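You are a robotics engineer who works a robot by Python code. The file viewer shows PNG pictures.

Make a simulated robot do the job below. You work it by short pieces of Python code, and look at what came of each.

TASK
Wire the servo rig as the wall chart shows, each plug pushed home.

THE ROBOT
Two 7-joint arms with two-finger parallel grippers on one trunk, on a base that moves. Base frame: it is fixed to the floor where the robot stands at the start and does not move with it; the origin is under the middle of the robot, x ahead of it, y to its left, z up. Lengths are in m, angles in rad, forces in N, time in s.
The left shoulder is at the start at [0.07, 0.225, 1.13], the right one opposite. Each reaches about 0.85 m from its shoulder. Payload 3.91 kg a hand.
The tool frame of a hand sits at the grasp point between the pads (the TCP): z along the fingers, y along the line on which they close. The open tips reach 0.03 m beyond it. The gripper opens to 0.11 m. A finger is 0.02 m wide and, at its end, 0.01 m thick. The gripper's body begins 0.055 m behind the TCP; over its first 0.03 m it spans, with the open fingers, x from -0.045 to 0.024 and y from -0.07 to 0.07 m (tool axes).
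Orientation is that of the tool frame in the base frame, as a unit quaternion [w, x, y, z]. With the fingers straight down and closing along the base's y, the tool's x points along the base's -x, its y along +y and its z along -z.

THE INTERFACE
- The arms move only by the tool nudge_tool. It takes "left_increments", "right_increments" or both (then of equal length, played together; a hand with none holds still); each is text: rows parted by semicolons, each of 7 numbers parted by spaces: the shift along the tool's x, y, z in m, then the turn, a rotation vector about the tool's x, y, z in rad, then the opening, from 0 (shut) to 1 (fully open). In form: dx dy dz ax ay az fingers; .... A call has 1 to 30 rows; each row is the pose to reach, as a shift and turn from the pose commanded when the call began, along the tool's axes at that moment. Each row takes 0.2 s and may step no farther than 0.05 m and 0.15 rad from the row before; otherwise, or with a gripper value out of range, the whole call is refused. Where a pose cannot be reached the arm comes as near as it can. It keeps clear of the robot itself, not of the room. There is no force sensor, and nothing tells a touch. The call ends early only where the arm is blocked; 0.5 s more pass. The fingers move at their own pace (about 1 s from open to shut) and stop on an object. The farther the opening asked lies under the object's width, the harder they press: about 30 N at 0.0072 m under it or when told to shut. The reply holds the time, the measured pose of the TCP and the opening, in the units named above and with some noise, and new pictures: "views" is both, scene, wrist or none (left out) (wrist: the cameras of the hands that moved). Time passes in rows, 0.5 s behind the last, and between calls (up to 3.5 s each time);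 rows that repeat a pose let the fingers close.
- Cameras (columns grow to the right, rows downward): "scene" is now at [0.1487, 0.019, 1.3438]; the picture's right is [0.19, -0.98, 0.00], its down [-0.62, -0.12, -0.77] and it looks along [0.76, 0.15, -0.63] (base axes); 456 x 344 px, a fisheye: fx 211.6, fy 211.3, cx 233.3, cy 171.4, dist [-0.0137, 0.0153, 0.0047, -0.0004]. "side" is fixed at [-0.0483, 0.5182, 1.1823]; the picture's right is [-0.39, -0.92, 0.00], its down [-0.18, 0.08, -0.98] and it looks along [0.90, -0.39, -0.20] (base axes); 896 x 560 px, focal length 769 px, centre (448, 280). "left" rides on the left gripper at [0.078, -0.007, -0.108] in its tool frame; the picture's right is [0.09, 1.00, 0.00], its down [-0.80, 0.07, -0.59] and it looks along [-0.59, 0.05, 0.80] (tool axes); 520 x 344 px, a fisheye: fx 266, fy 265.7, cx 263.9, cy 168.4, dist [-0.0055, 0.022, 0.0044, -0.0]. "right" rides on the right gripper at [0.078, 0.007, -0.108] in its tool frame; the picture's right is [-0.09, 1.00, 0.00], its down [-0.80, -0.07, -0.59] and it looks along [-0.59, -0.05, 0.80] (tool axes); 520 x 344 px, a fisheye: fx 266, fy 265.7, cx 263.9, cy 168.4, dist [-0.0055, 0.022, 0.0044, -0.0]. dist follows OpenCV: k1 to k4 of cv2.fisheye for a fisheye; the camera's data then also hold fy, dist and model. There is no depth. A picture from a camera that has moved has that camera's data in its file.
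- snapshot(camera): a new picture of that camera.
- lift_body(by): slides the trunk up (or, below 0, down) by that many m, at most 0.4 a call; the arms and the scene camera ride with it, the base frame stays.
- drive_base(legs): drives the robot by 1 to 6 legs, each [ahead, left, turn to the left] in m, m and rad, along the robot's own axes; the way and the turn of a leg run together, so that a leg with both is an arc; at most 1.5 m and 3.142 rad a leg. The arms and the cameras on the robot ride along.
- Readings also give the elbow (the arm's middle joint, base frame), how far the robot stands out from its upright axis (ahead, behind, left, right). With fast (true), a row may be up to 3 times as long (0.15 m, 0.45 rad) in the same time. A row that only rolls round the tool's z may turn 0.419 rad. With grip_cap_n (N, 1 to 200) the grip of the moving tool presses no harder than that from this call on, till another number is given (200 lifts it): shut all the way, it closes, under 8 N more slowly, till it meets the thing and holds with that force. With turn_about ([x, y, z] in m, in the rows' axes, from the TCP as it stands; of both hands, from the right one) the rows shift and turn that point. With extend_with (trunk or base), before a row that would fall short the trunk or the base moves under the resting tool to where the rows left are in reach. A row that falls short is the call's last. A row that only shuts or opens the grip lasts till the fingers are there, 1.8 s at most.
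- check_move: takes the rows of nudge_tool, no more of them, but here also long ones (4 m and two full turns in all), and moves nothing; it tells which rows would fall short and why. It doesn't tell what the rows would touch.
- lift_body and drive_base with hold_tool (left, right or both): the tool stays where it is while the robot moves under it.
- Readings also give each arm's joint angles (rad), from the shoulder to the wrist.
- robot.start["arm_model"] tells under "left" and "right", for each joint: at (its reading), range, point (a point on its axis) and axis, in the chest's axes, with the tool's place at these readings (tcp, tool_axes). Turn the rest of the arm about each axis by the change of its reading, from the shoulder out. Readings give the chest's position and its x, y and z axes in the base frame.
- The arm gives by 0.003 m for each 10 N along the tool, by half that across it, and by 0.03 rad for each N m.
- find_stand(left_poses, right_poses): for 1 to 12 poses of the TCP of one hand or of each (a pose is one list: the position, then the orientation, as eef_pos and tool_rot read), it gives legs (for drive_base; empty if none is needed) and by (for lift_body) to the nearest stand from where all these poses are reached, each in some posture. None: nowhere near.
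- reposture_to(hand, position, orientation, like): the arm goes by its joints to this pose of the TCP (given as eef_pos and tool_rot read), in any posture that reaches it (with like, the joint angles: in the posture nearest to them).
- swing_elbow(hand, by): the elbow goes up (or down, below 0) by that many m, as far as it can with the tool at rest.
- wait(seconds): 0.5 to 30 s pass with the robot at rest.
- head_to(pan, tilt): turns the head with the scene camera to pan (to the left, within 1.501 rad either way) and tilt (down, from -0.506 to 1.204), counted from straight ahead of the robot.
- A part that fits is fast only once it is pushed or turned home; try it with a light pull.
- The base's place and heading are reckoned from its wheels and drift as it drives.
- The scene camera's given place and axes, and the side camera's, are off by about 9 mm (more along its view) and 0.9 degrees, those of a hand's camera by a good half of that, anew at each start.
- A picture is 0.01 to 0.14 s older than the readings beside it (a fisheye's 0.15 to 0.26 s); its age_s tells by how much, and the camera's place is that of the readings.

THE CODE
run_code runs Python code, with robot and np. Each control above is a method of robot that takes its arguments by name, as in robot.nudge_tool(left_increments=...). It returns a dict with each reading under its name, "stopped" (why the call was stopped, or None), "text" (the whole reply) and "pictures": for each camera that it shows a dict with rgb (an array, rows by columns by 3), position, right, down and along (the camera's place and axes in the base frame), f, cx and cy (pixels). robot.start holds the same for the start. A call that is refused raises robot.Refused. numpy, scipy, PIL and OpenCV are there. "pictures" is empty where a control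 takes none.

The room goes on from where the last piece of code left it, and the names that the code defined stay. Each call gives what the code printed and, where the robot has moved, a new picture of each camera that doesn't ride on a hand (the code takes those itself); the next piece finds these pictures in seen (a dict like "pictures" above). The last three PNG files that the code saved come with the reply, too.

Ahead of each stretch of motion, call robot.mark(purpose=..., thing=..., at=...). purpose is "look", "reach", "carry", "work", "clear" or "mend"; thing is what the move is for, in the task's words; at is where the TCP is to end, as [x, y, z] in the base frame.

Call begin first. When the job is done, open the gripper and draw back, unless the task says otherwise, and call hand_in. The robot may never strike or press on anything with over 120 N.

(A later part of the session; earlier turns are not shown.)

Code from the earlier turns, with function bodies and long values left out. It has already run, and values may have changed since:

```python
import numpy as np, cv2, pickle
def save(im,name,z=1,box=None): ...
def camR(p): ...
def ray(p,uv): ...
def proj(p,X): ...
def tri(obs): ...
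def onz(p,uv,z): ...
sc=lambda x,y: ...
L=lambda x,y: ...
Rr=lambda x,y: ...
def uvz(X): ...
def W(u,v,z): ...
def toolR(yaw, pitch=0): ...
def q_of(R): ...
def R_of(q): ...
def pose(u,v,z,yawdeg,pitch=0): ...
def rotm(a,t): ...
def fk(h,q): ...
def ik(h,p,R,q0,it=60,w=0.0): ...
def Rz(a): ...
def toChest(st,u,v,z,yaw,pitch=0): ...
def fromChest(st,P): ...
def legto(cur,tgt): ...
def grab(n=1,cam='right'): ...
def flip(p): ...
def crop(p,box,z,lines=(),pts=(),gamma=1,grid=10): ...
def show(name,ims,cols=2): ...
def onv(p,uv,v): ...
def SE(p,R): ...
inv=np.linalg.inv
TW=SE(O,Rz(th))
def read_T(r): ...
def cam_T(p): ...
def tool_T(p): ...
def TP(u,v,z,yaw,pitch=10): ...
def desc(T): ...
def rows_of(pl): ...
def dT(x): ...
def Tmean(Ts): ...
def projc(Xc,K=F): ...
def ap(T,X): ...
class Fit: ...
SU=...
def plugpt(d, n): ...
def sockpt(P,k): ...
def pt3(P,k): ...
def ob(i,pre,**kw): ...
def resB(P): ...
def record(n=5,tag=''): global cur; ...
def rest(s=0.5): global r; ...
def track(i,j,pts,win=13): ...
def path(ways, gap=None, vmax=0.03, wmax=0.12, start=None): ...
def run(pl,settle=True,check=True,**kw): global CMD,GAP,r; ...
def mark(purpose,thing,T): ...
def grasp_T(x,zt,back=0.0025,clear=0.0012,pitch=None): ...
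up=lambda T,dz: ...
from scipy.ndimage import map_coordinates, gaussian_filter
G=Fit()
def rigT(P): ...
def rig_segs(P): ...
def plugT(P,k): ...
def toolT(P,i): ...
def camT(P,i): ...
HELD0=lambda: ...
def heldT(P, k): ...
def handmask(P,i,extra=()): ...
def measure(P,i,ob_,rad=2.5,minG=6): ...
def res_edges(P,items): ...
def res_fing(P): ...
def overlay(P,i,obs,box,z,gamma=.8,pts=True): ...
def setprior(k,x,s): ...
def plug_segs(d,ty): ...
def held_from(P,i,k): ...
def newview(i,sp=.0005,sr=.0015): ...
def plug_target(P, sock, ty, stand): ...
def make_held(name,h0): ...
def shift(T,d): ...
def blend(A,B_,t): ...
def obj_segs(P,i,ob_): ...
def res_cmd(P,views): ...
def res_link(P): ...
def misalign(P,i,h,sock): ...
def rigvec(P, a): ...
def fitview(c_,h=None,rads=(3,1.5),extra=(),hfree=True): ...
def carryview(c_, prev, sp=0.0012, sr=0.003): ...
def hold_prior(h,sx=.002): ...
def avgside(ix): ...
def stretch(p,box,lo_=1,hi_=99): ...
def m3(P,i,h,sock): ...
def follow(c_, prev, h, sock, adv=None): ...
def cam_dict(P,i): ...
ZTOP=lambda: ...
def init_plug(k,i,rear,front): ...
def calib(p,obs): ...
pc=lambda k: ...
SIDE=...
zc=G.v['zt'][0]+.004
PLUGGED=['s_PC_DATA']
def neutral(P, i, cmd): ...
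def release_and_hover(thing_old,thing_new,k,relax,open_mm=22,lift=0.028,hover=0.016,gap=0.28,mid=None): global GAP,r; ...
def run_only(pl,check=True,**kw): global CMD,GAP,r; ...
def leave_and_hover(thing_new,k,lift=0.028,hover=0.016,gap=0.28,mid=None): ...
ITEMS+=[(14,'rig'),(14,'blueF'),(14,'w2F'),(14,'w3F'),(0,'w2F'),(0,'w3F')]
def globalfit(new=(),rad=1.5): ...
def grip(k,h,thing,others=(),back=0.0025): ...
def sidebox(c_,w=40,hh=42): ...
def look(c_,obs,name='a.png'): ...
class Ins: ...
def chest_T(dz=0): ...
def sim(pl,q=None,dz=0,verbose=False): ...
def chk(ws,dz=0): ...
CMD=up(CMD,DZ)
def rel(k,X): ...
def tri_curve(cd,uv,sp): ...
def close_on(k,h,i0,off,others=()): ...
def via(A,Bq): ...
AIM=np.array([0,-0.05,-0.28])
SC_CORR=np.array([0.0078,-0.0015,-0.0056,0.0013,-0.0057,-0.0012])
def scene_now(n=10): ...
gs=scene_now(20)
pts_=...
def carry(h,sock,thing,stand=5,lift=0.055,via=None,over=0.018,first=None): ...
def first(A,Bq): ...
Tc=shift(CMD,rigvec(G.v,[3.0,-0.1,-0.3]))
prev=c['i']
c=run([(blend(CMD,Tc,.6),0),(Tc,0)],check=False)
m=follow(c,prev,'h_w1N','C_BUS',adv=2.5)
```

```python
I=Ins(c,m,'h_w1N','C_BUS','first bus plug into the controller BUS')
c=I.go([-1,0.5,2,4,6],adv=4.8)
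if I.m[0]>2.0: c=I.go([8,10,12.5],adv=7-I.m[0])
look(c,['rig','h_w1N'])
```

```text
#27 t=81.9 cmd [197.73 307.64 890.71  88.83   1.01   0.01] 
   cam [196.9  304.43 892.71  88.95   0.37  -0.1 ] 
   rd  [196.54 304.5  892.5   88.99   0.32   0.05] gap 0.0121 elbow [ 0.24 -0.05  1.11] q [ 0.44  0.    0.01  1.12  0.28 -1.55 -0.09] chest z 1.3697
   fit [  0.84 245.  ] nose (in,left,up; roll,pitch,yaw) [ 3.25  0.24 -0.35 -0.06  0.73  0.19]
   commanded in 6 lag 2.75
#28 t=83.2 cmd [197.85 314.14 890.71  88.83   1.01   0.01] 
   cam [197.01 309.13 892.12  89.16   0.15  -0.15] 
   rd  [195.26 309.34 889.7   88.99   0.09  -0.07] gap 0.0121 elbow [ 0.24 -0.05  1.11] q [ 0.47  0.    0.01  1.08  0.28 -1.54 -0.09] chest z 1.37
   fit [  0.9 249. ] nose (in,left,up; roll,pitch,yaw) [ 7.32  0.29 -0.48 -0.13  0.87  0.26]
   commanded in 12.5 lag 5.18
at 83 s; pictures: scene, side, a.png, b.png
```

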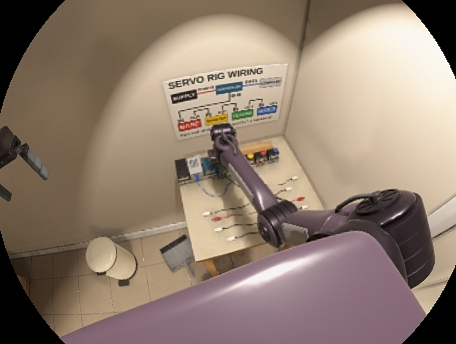

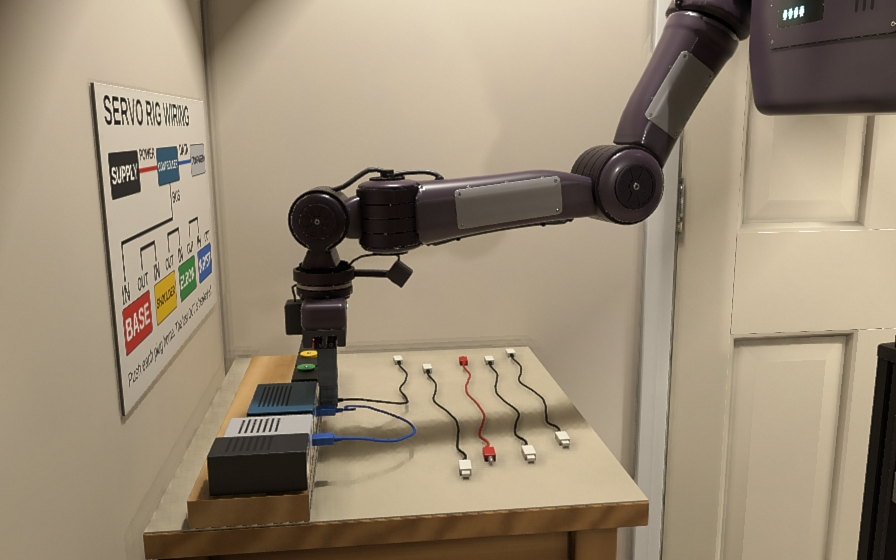

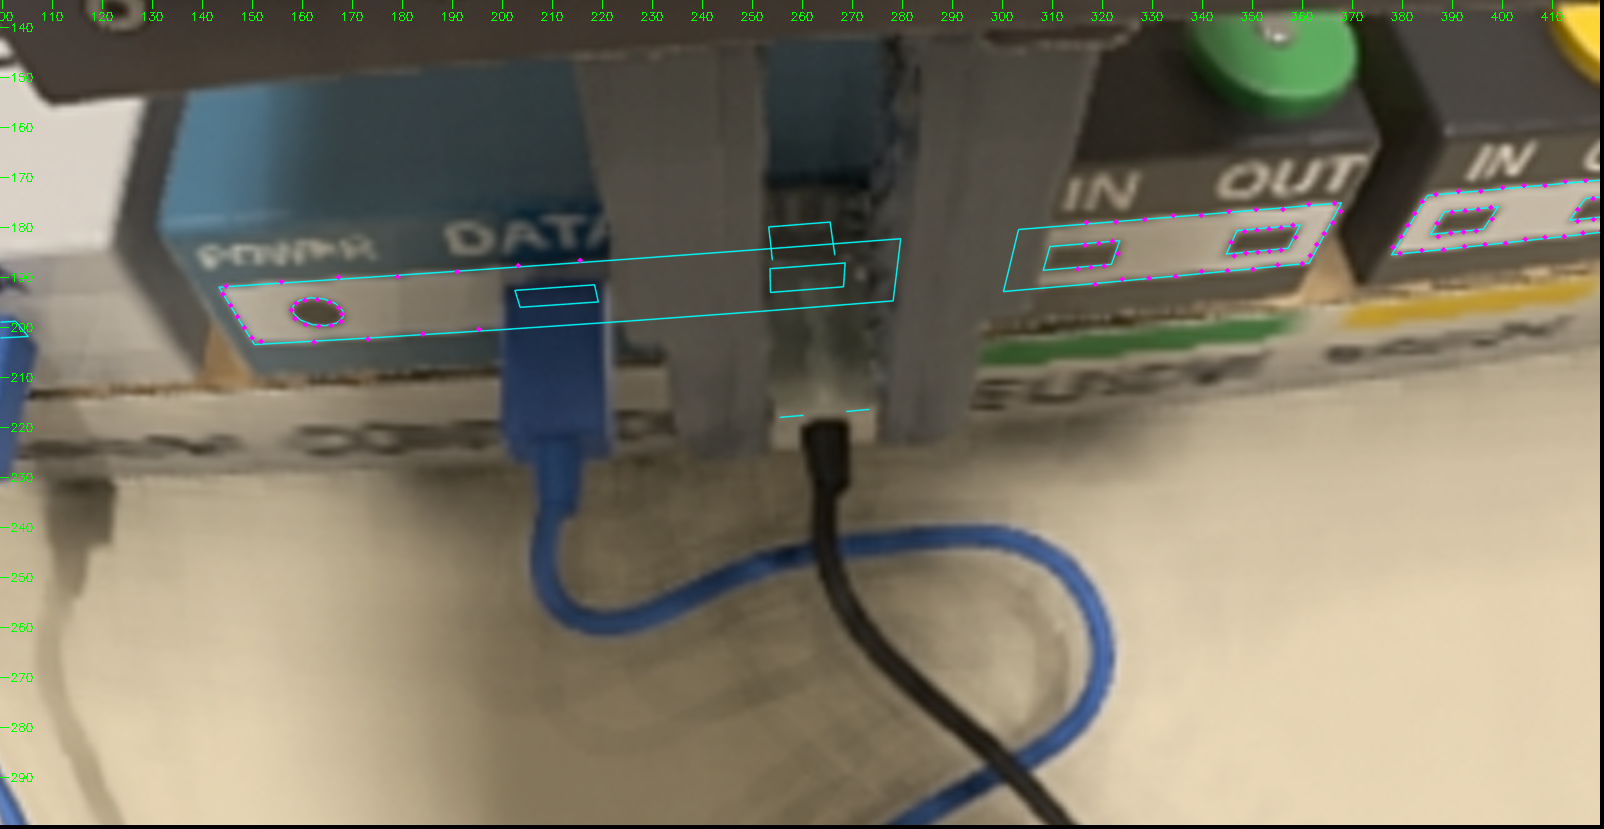

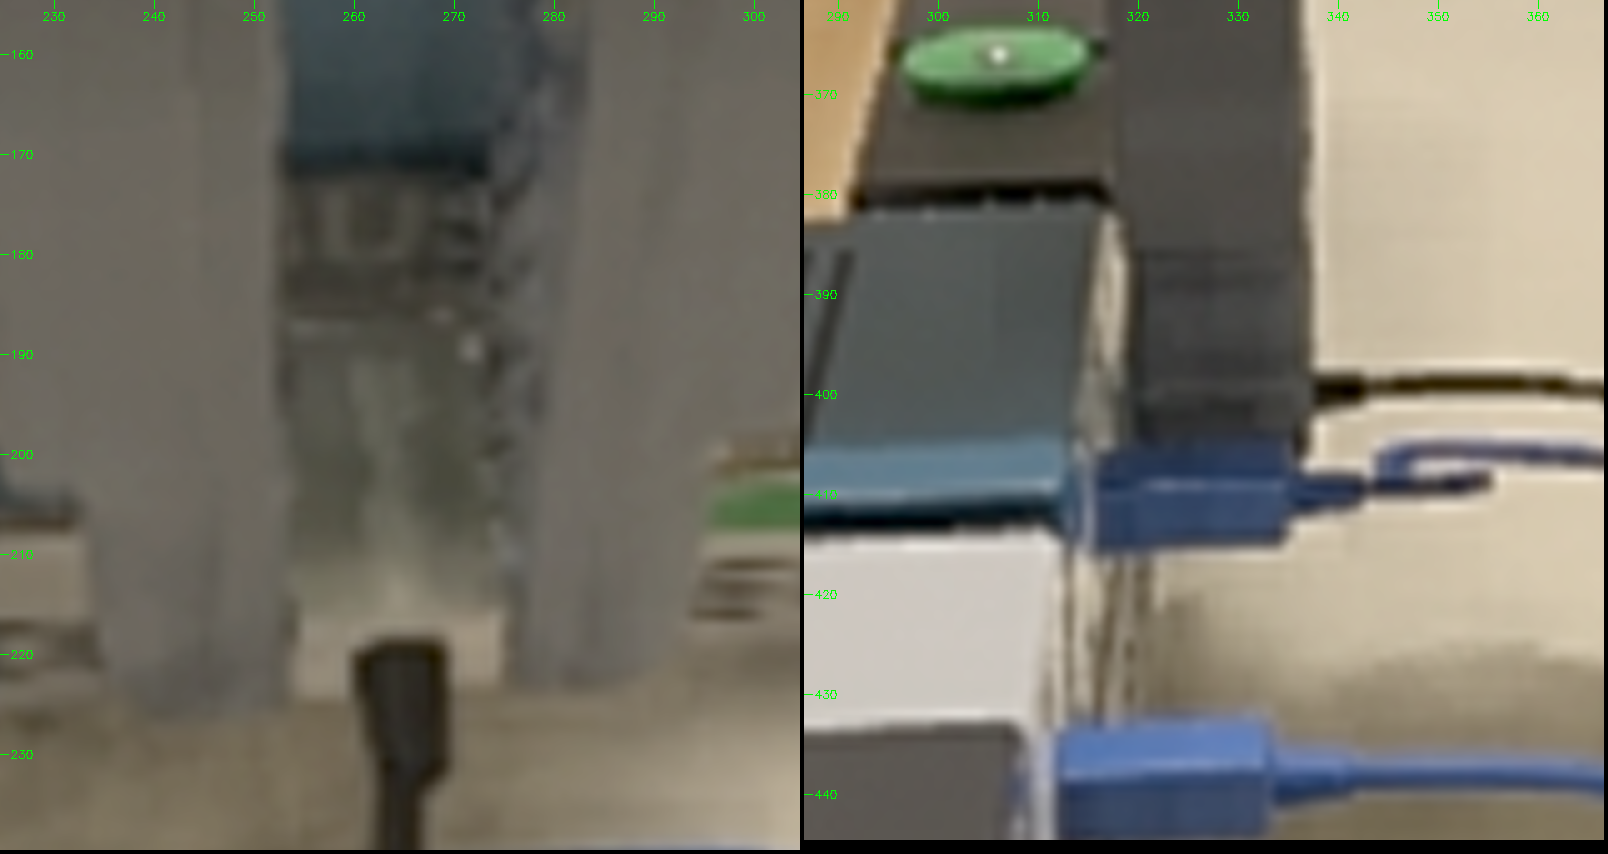

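```python
c=I.go([9,I.m[0]-1.2],adv=0)
gs=scene_now(); show('a.png',[crop(gs,(235,155,325,230),9),crop(c['side'],(370,340,480,420),8)],2)
```

```text
#29 t=84.4 cmd [197.74 307.76 890.71  88.83   1.01   0.01] 
   cam [196.35 307.96 891.07  88.95   0.7   -0.02] 
   rd  [195.22 309.12 889.6   89.06   0.73   0.03] gap 0.0121 elbow [ 0.24 -0.05  1.11] q [ 0.44  0.    0.01  1.12  0.28 -1.54 -0.09] chest z 1.3698
   fit [  0.91 251.  ] nose (in,left,up; roll,pitch,yaw) [ 7.35  0.29 -0.41 -0.07  0.25  0.21]
   commanded in 6.12 lag -1.23
at 84 s; pictures: scene, side, a.png
```

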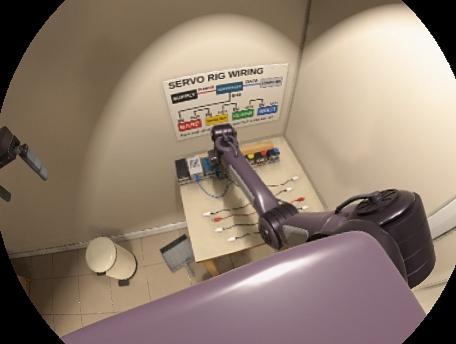

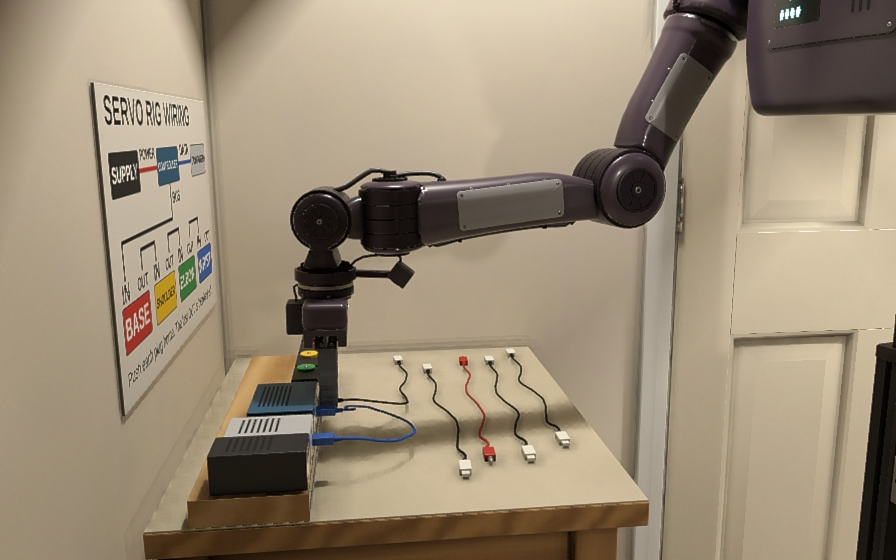

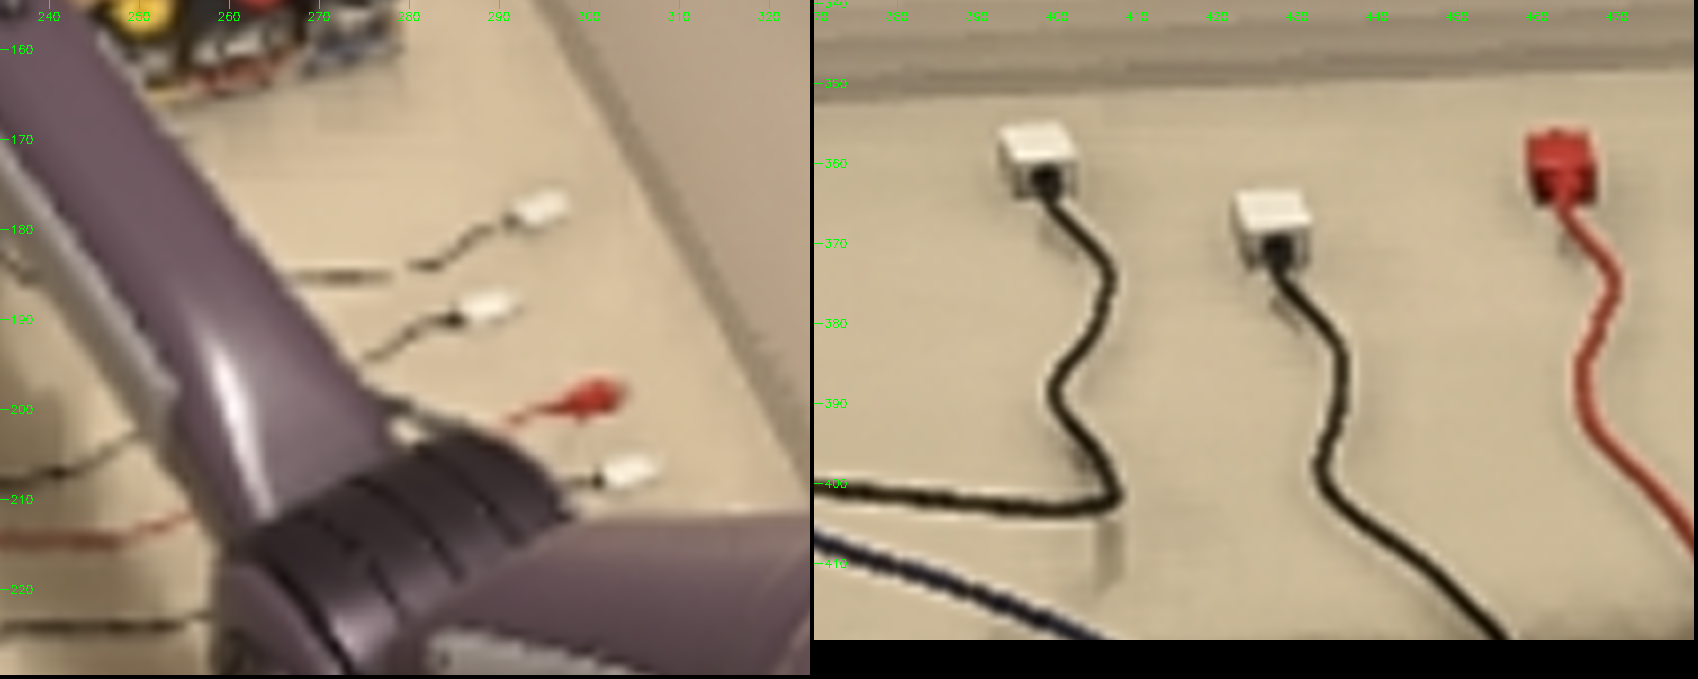

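```python
a=onz(SIDE,(397.6,359.7),zc); b=onz(gs,(294,177.7),zc); print(a,b)
G.add('w1Fb',[(a[0]+b[0])/2,a[1],np.radians(5)],[.004,.003,.3])
I.release(20); EO=np.array([.0008,.0007,-.0004])
def hover_fit(c_,k,others=(),n=9):
    i=c_['i']; c_['occ']=list(PLUGGED); newview(i,.0006,.0012); Tp=shift(c_['cmd'],-EO); its=[(i,'rig')]+[(i,o) for o in others]
    for rad in(3,2,1.5):
        cnt=[measure(G.v,*it,rad=rad) for it in its]
        e=G.solve(lambda P:np.r_[res_edges(P,its) if sum(cnt) else [],(toolT(P,i)[:3,3]-Tp[:3,3])/.0008],keys=['v%d'%i],nfev=10)
    # coarse search for the plug: edge strength along its outline
    sm=gaussian_filter(c_['rgb'].astype(float),(.9,.9,0)); Ci=inv(camT(G.v,i)); s,pol=plug_segs(G.v['dim_'+k[0]],k[0]); t=np.linspace(.1,.9,5)[None,:,None]
    X=(s[:,:1]+t*(s[:,1:]-s[:,:1])).reshape(-1,3); dn=np.cross([0,0,1],s[:,1]-s[:,0]); dn=np.repeat(dn/np.linalg.norm(dn,axis=1)[:,None],5,0)*.0009
    ch={'w':sm@[.3,.5,.2],'r':sm@[1,-1,0],'b':sm@[-1,0,1]}[k[0]]; x0=G.v[k].copy(); best=(-1e9,x0)
    du,dv=[a_.ravel() for a_ in np.meshgrid(np.arange(-n,n+.1,.75)/1000,np.arange(-n,n+.1,.75)/1000)]
    for dy in np.radians(np.arange(-24,25,3)):
        R=Rz(x0[2]+dy); o=np.c_[x0[0]+du,x0[1]+dv,np.full(len(du),G.v['zt'][0]+.004)][:,None]
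        val=[map_coordinates(ch,projc(ap(Ci,o+(X+sg*dn)@R.T))[...,::-1].transpose(2,0,1),order=1) for sg in(1,-1)]
        sc_=np.clip(val[0]-val[1],-20,20).sum(1); j=sc_.argmax()
        if sc_[j]>best[0]: best=(sc_[j],np.array([x0[0]+du[j],x0[1]+dv[j],x0[2]+dy]))
    G.add(k,best[1],[.002,.002,.1])
    for rad in(2,1.5): m_=measure(G.v,i,k,rad,minG=4); e2=G.solve(lambda P:res_edges(P,[(i,k)]),keys=[k])
    print('   view',cnt,'tool',desc(toolT(G.v,i)),'plug',(G.v[k][:2]*1000).round(2),np.degrees(G.v[k][2]).round(1),'n',m_,'rms',np.sqrt(np.mean(e2**2)).round(2))
    show('a.png',[overlay(G.v,i,['rig',k]+list(others),(60,125,480,344),4,pts=False)]); show('b.png',[overlay(G.v,i,[k],(225,170,305,270),9)])
c=leave_and_hover('first bus cable, right plug','w1Fb',hover=0.018)
hover_fit(c,'w1Fb')
```

```text
[0.4812 0.2081 0.8235] [0.4802 0.2117 0.8235]
   gap 0.02
#30 t=89.7 cmd [476.14 208.31 869.14   5.     6.    -0.  ] 
   cam [476.2  206.73 869.39   5.37   5.95  -0.16] 
   rd  [475.48 208.82 869.3    5.28   5.78  -0.26] gap 0.0311 elbow [ 0.3  -0.1   1.09] q [ 0.25  0.15  0.47  1.25  0.85 -1.47  0.32] chest z 1.3693
   view [75] tool [475.24 206.96 869.67   5.25   5.83  -0.19] plug [480.07 207.89] 4.1 n 34 rms 1.18
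at 90 s; pictures: scene, side, a.png, b.png
```

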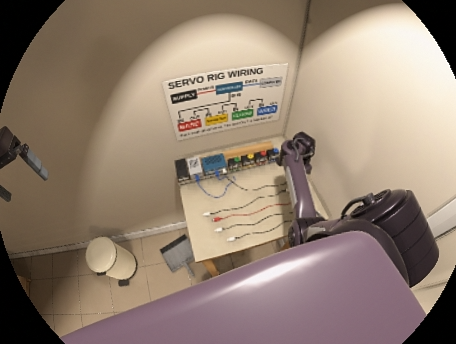

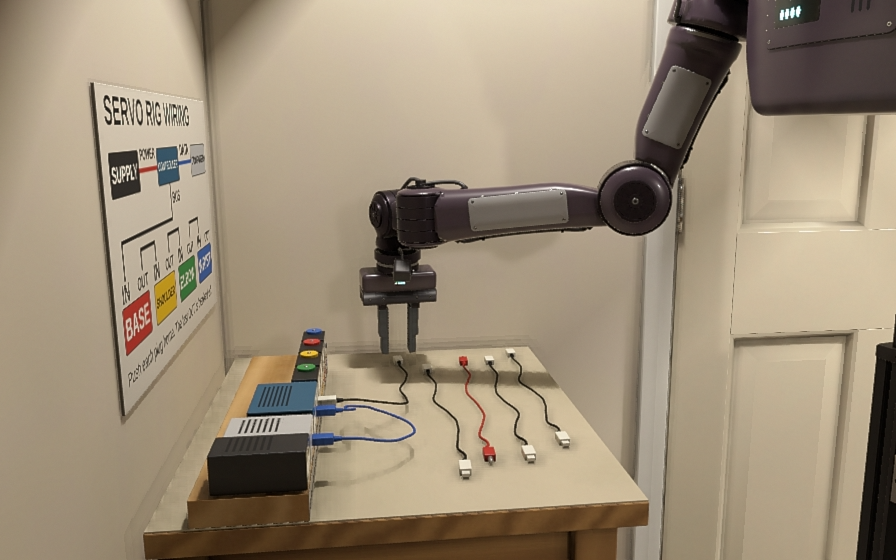

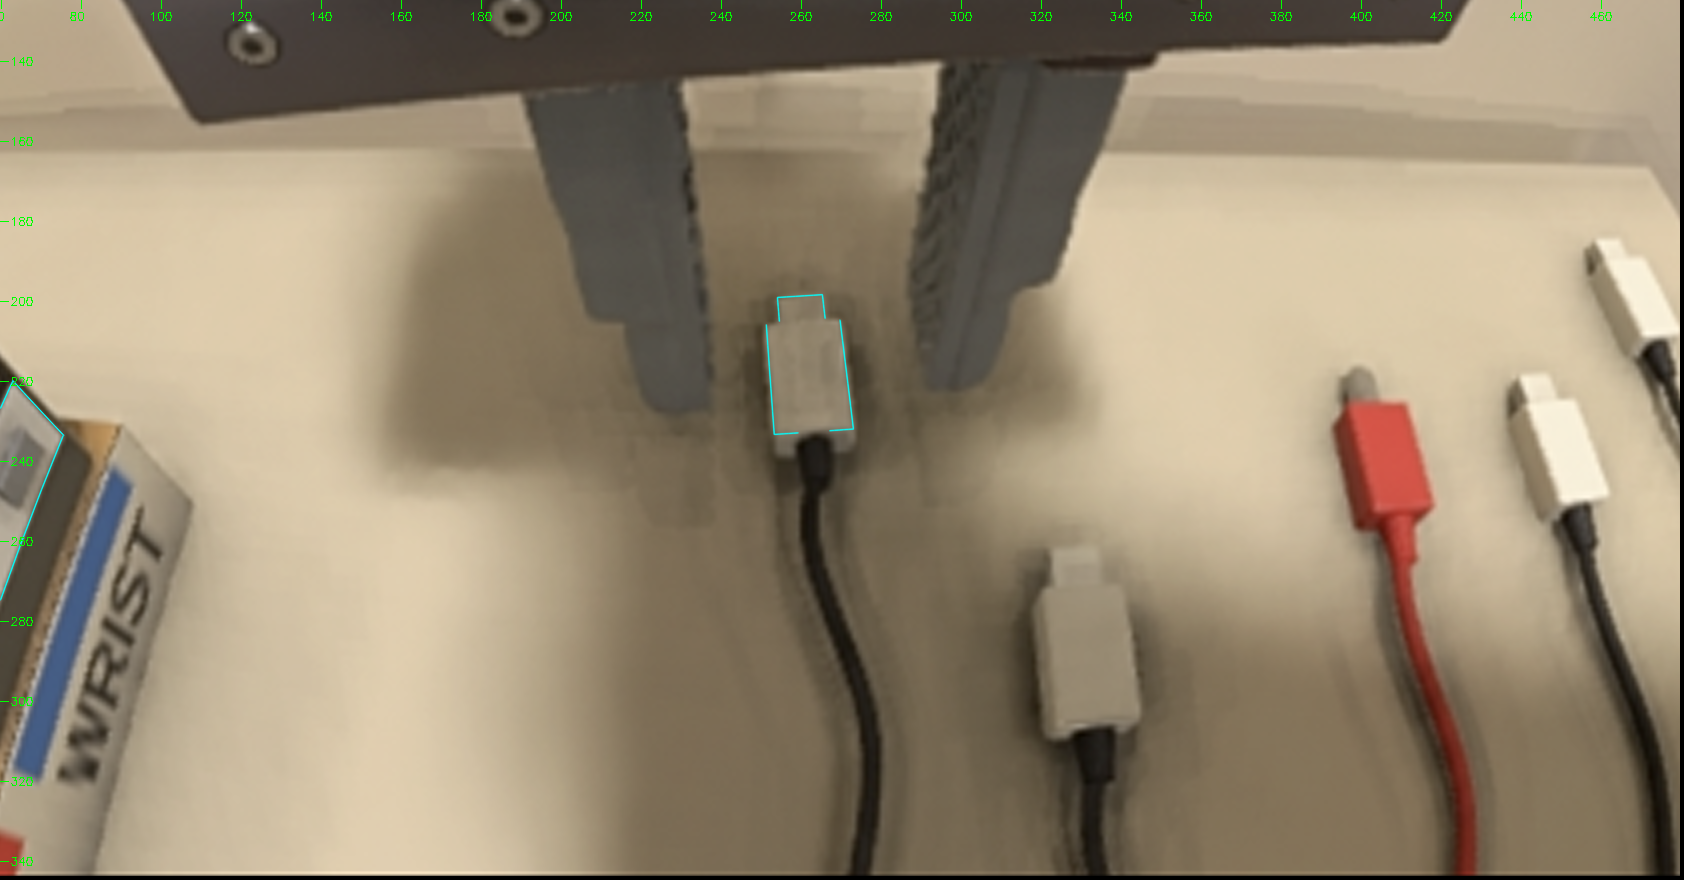

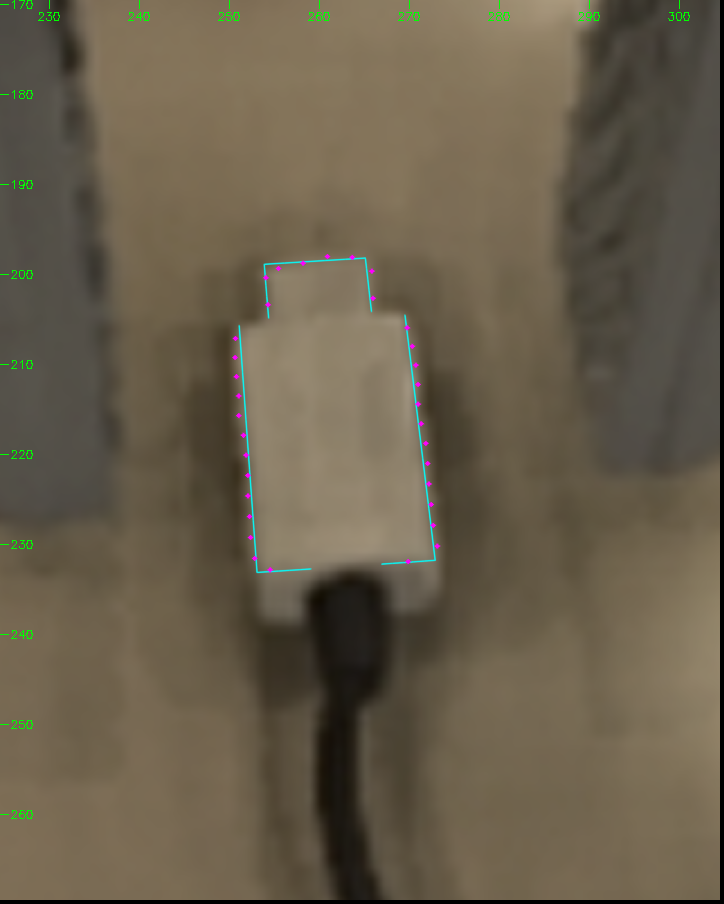

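```python
def grip(k,h,thing,others=(),pitch=None,clear=0.0012):
    i0=cur['i']; off=CMD[:3,3]-toolT(G.v,i0)[:3,3]
    Tg=shift(grasp_T(G.v[k],G.v['zt'][0],pitch=pitch,clear=clear),off); mark('reach',thing,Tg)
    run_only(path([up(Tg,0.009),Tg],vmax=0.008))
    return close_on(k,h,i0,off,others)
def carry(h,sock,thing,stand=3,via=None,over=0.016,first=None,back=8):
    Tt=shift(plug_target(G.v,sock,h[2],stand/1000)@inv(heldT(G.v,h)),rigvec(G.v,AIM)); Tc=shift(Tt,EC); mark('carry',thing,Tt)
    if first is None:
        w1=blend(CMD,Tc,0.04); w1[2,3]=CMD[2,3]+0.028; w2=blend(CMD,Tc,0.3); w2[2,3]=Tc[2,3]+over; ws=[w1,w2]
    else: ws=first(CMD,Tc)
    ws=ws+(via(CMD,Tc) if via else []); vm=[.018]+[.028]*(len(ws)-1)
    if over>0.005: ws+=[up(shift(Tc,rigvec(G.v,[stand-back-6,0,0])),over),shift(Tc,rigvec(G.v,[stand-back,0,0])),Tc]; vm+=[.028,.009,.004]
    else: ws+=[shift(Tc,rigvec(G.v,[-16,0,0])),Tc]; vm+=[.028,.008]
    c_=run(path(ws,vmax=vm)); c_['occ']=[h]+list(PLUGGED); newview(c_['i'],.0006,.0015)
    f_=fitview(c_,None,rads=(3,2,1.5)); f2=fitview(c_,h,rads=(1.2,)); m=misalign(G.v,c_['i'],h,sock)
    print('   fit',np.round(f2,2),'held',(G.v[h]*1000).round(2),'\n   nose (in,left,up; roll,pitch,yaw)',m)
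    return c_,m
EC=np.array([.0008,.0007,-.0005]); AIM=np.array([0,0.05,-0.33])
c=grip('w1Fb','h_w1F','first bus cable, right plug',others=['redF','w3F'])
c,m=carry('h_w1F','B_IN','first bus cable, right plug',over=0.003); look(c,['rig','h_w1F'])
```

```text
#31 t=92.2 cmd [475.63 208.87 851.     4.08   6.    -0.  ] 
   cam [474.08 206.93 850.87   4.16   5.95  -0.05] 
   rd  [474.19 206.79 850.1    4.26   5.76   0.02] gap 0.0118 elbow [ 0.29 -0.09  1.09] q [ 0.28  0.12  0.52  1.19  0.82 -1.39  0.34] chest z 1.3693
   tool [473.85 206.92 850.92   4.15   5.84   0.16] n 143 plug in tool [-3.43  0.44 28.08 -2.75 -2.74 -1.22]
   held [-2.94  0.19 28.08 -0.27 -3.6   2.53]
#32 t=96.7 cmd [350.8  292.45 891.7   88.83   5.79   0.02] 
   cam [349.33 290.8  893.49  88.6    5.71   0.05] 
   rd  [350.11 290.97 892.7   88.71   5.67  -0.04] gap 0.0118 elbow [ 0.27 -0.08  1.09] q [ 0.32  0.08  0.33  1.28  0.22 -1.5  -0.36] chest z 1.3693
   fit [  0.75 198.  ] held [-3.06  0.23 28.07 -0.5  -3.77  3.25] 
   nose (in,left,up; roll,pitch,yaw) [-2.78  1.28  0.32 -0.19  0.1  -0.23]
at 97 s; pictures: scene, side, c.png, a.png, b.png
```

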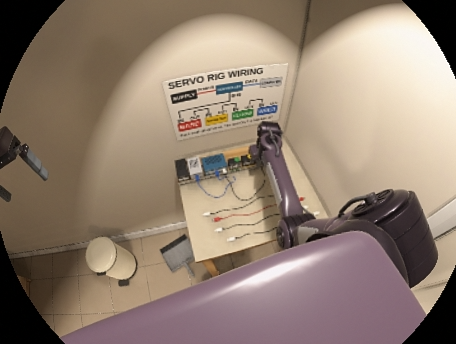

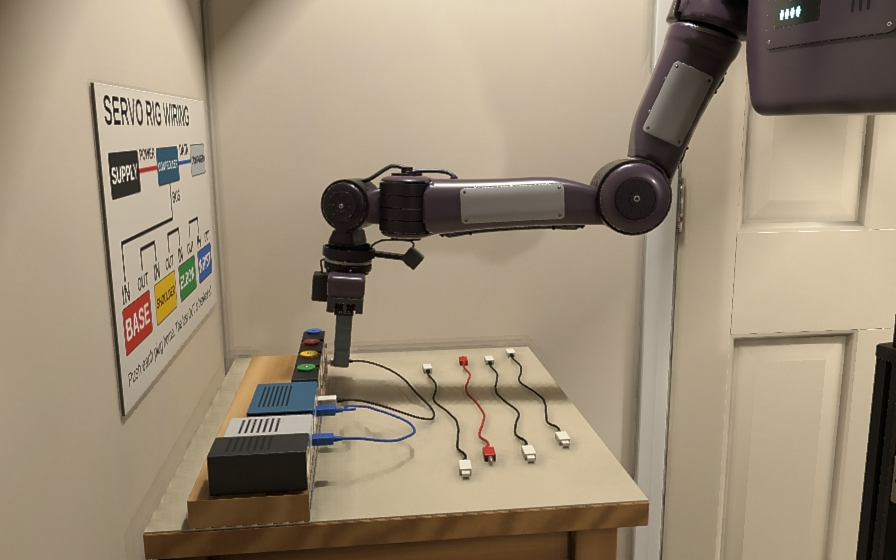

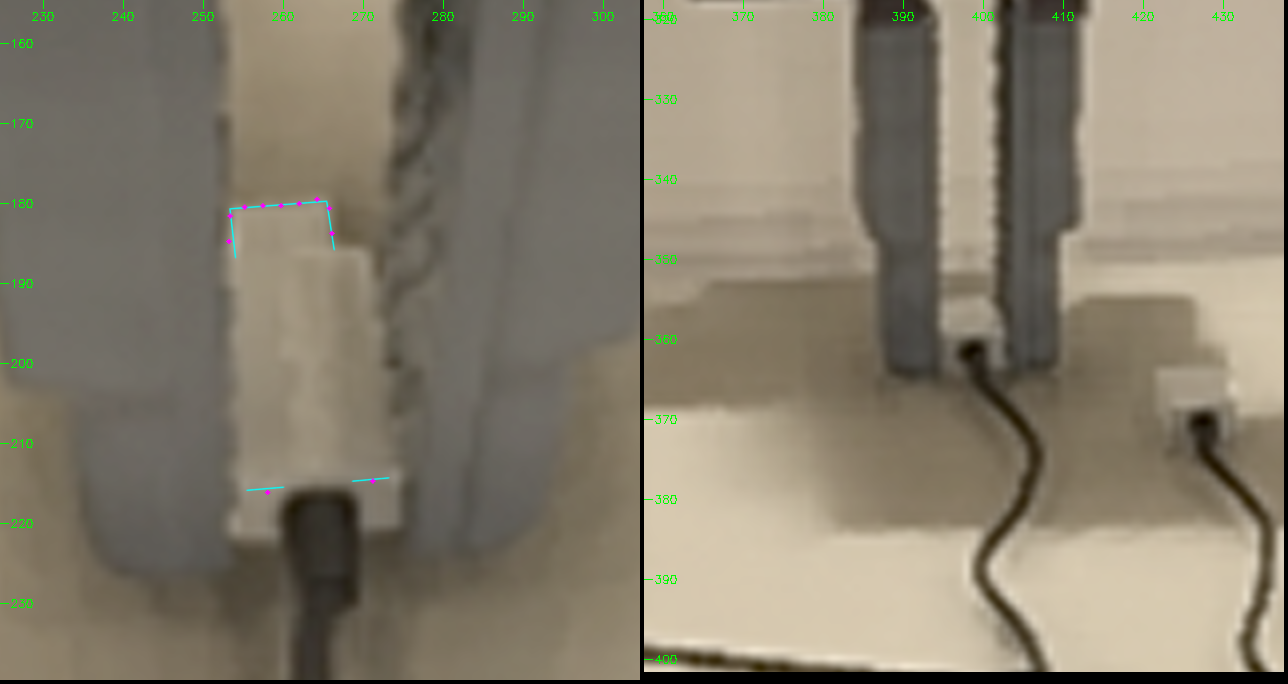

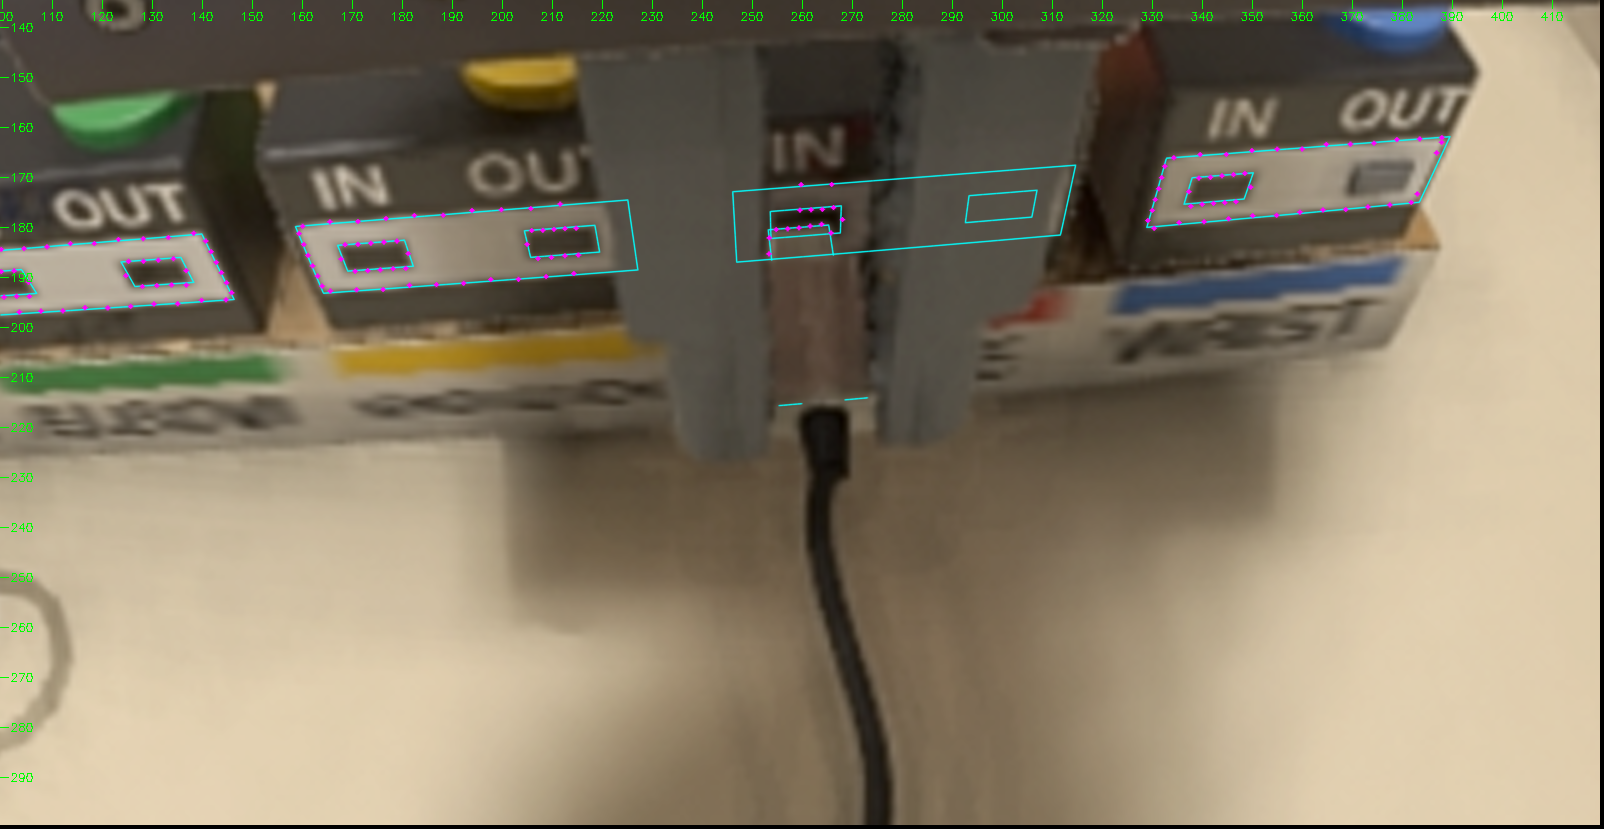

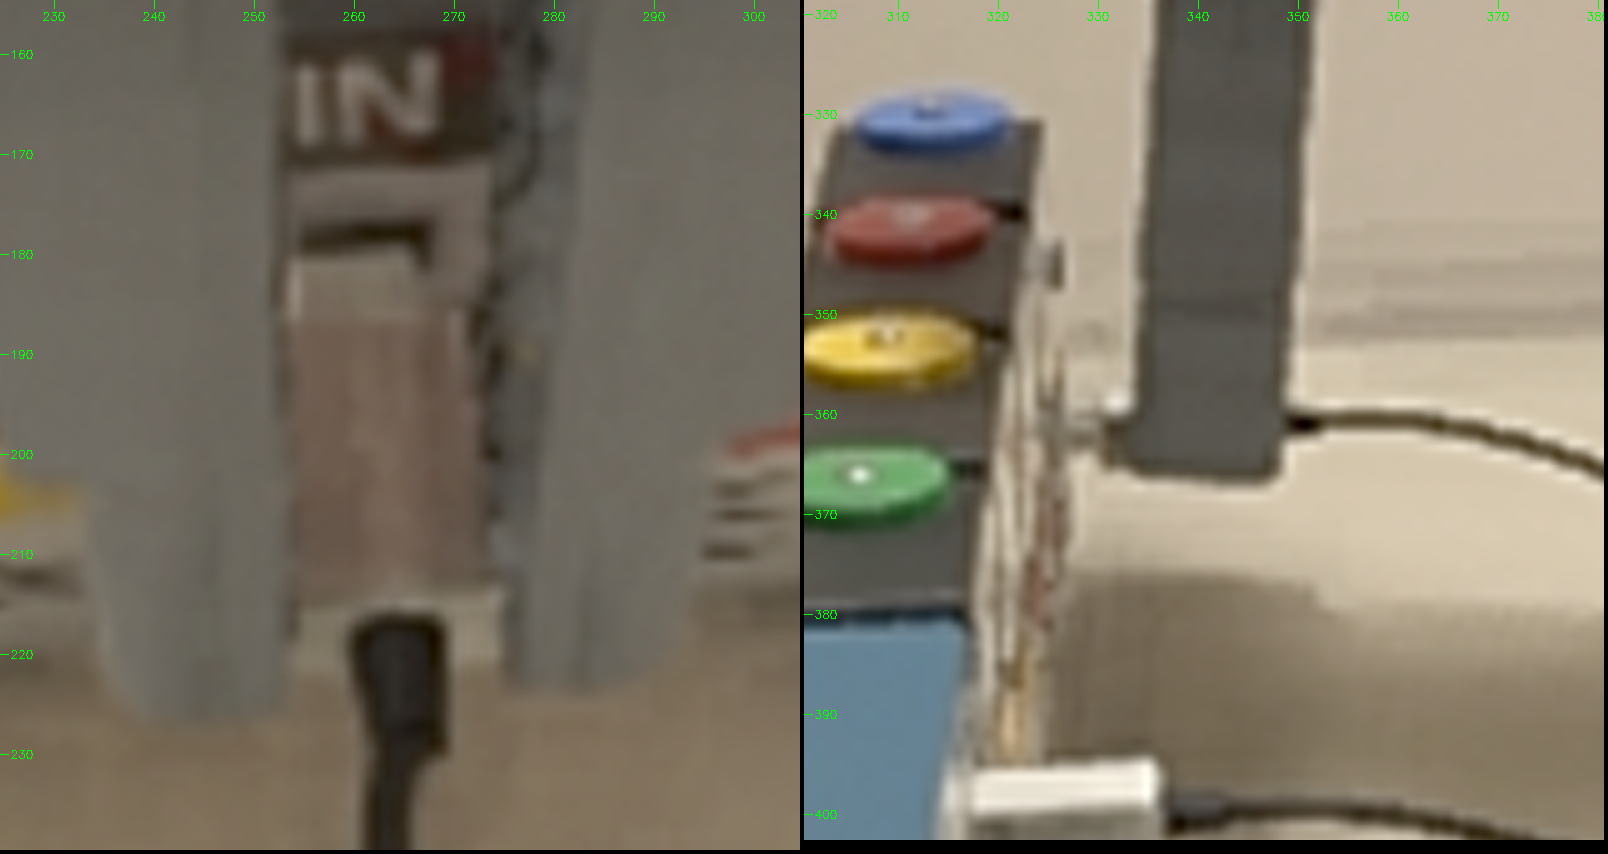

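```python
new=[(16,'rig'),(26,'rig'),(30,'rig'),(31,'rig'),(32,'rig'),(31,'redF'),(31,'w3F'),(0,'redF')]
for k in['redF']: G.pr[k]=(G.v[k].copy(),np.array([.01,.01,.2]))
ITEMS+=new; G.pr['E']=(np.zeros(6),np.array([.002]*3+[.004]*3)); globalfit(new); globalfit(new)
print({k:round(float(G.v[k][0])*1000,2) for k in SU})
for j,h,s_ in[(13,'h_bN','PC_DATA'),(19,'h_bF','C_DATA'),(29,'h_w1N','C_BUS')]: G.solve(lambda P:res_edges(P,[(j,'rig')]),keys=['v%d'%j]); print(misalign(G.v,j,h,s_))
m=misalign(G.v,32,'h_w1F','B_IN'); print(m)
def insert(c_,m,h,sock,thing,depth):
    I=Ins(c_,m,h,sock,thing)
    if max(abs(m[1]-AIM[1]),abs(m[2]-AIM[2]))>0.8:
        c_=I.go([(m[0]-1.0)/2,-1.0],adv=-1-m[0]); I=Ins(c_,I.m,h,sock,thing); seq=[0,2,4,6]
    else: seq=[-1.2,0.3,2,4,6]
    c_=I.go(seq,adv=2.9-I.m[0])
    if I.m[0]>1.8: c_=I.go([6+(depth-.5)/3,6+2*(depth-.5)/3,depth+5.5],adv=depth-I.m[0])
    else: print('NOT IN')
    look(c_,['rig',h]); return I,c_
I,c=insert(c,m,'h_w1F','B_IN','first bus plug into BASE IN',7.3)
```

```text
global rms 0.718 mount [ 4.02  2.42 -5.98 -3.33  4.29  4.29] zt [0.8192] rig [ 0.3205 -0.0183  0.8648] E [-0.71 -0.56  0.56 -0.42  0.83 -0.09]
global rms 0.72 mount [ 4.04  2.41 -5.98 -3.37  4.17  4.31] zt [0.8192] rig [ 0.3205 -0.0184  0.8649] E [-0.71 -0.56  0.55 -0.42  0.84 -0.06]
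{'SUP': 27.17, 'PC_DATA': 82.93, 'C_POW': 133.0, 'C_DATA': 164.92, 'C_BUS': 196.9, 'E_IN': 232.93, 'E_OUT': 259.09, 'S_IN': 291.98, 'S_OUT': 317.89, 'B_IN': 350.6, 'B_OUT': 377.12, 'W_IN': 410.03}
[ 6.55  0.07 -0.44  0.04 -0.28 -0.32]
[ 6.26 -0.18 -0.32  0.09 -0.31 -0.06]
[ 7.23  0.31 -0.45 -0.04  0.23  0.25]
[-3.2   1.19  0.59 -0.18  0.08 -0.18]
#33 t=98.0 cmd [351.98 294.63 890.78  88.83   5.79   0.02] 
   cam [350.72 293.2  892.18  88.59   5.76  -0.05] 
   rd  [349.23 293.32 891.5   88.71   5.67  -0.04] gap 0.0118 elbow [ 0.28 -0.08  1.09] q [ 0.32  0.08  0.34  1.26  0.22 -1.49 -0.36] chest z 1.3693
   fit [  0.7 192. ] nose (in,left,up; roll,pitch,yaw) [-1.69  0.47 -0.41 -0.21  0.06 -0.22]
   commanded in -1.0 lag 0.69
#34 t=99.5 cmd [352.54 302.31 890.86  88.83   5.79   0.02] 
   cam [350.59 298.83 893.45  88.67   5.35  -0.08] 
   rd  [350.97 298.5  891.6   88.65   5.25  -0.02] gap 0.0118 elbow [ 0.28 -0.07  1.09] q [ 0.36  0.09  0.33  1.22  0.22 -1.49 -0.36] chest z 1.3693
   fit [  0.74 190.  ] nose (in,left,up; roll,pitch,yaw) [ 3.24 -0.15  0.14 -0.15  0.54 -0.19]
   commanded in 6 lag 2.76
#35 t=100.9 cmd [352.67 309.11 890.86  88.83   5.79   0.02] 
   cam [350.79 302.41 892.68  88.36   4.92   0.06] 
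   rd  [350.2  301.19 892.    88.39   4.84   0.01] gap 0.0118 elbow [ 0.28 -0.07  1.11] q [ 0.38  0.1   0.33  1.18  0.22 -1.49 -0.36] chest z 1.3701
   fit [  0.79 185.  ] nose (in,left,up; roll,pitch,yaw) [ 6.74 -0.29  0.02 -0.09  0.87 -0.43]
   commanded in 12.8 lag 6.06
at 101 s; pictures: scene, side, a.png, b.png
```

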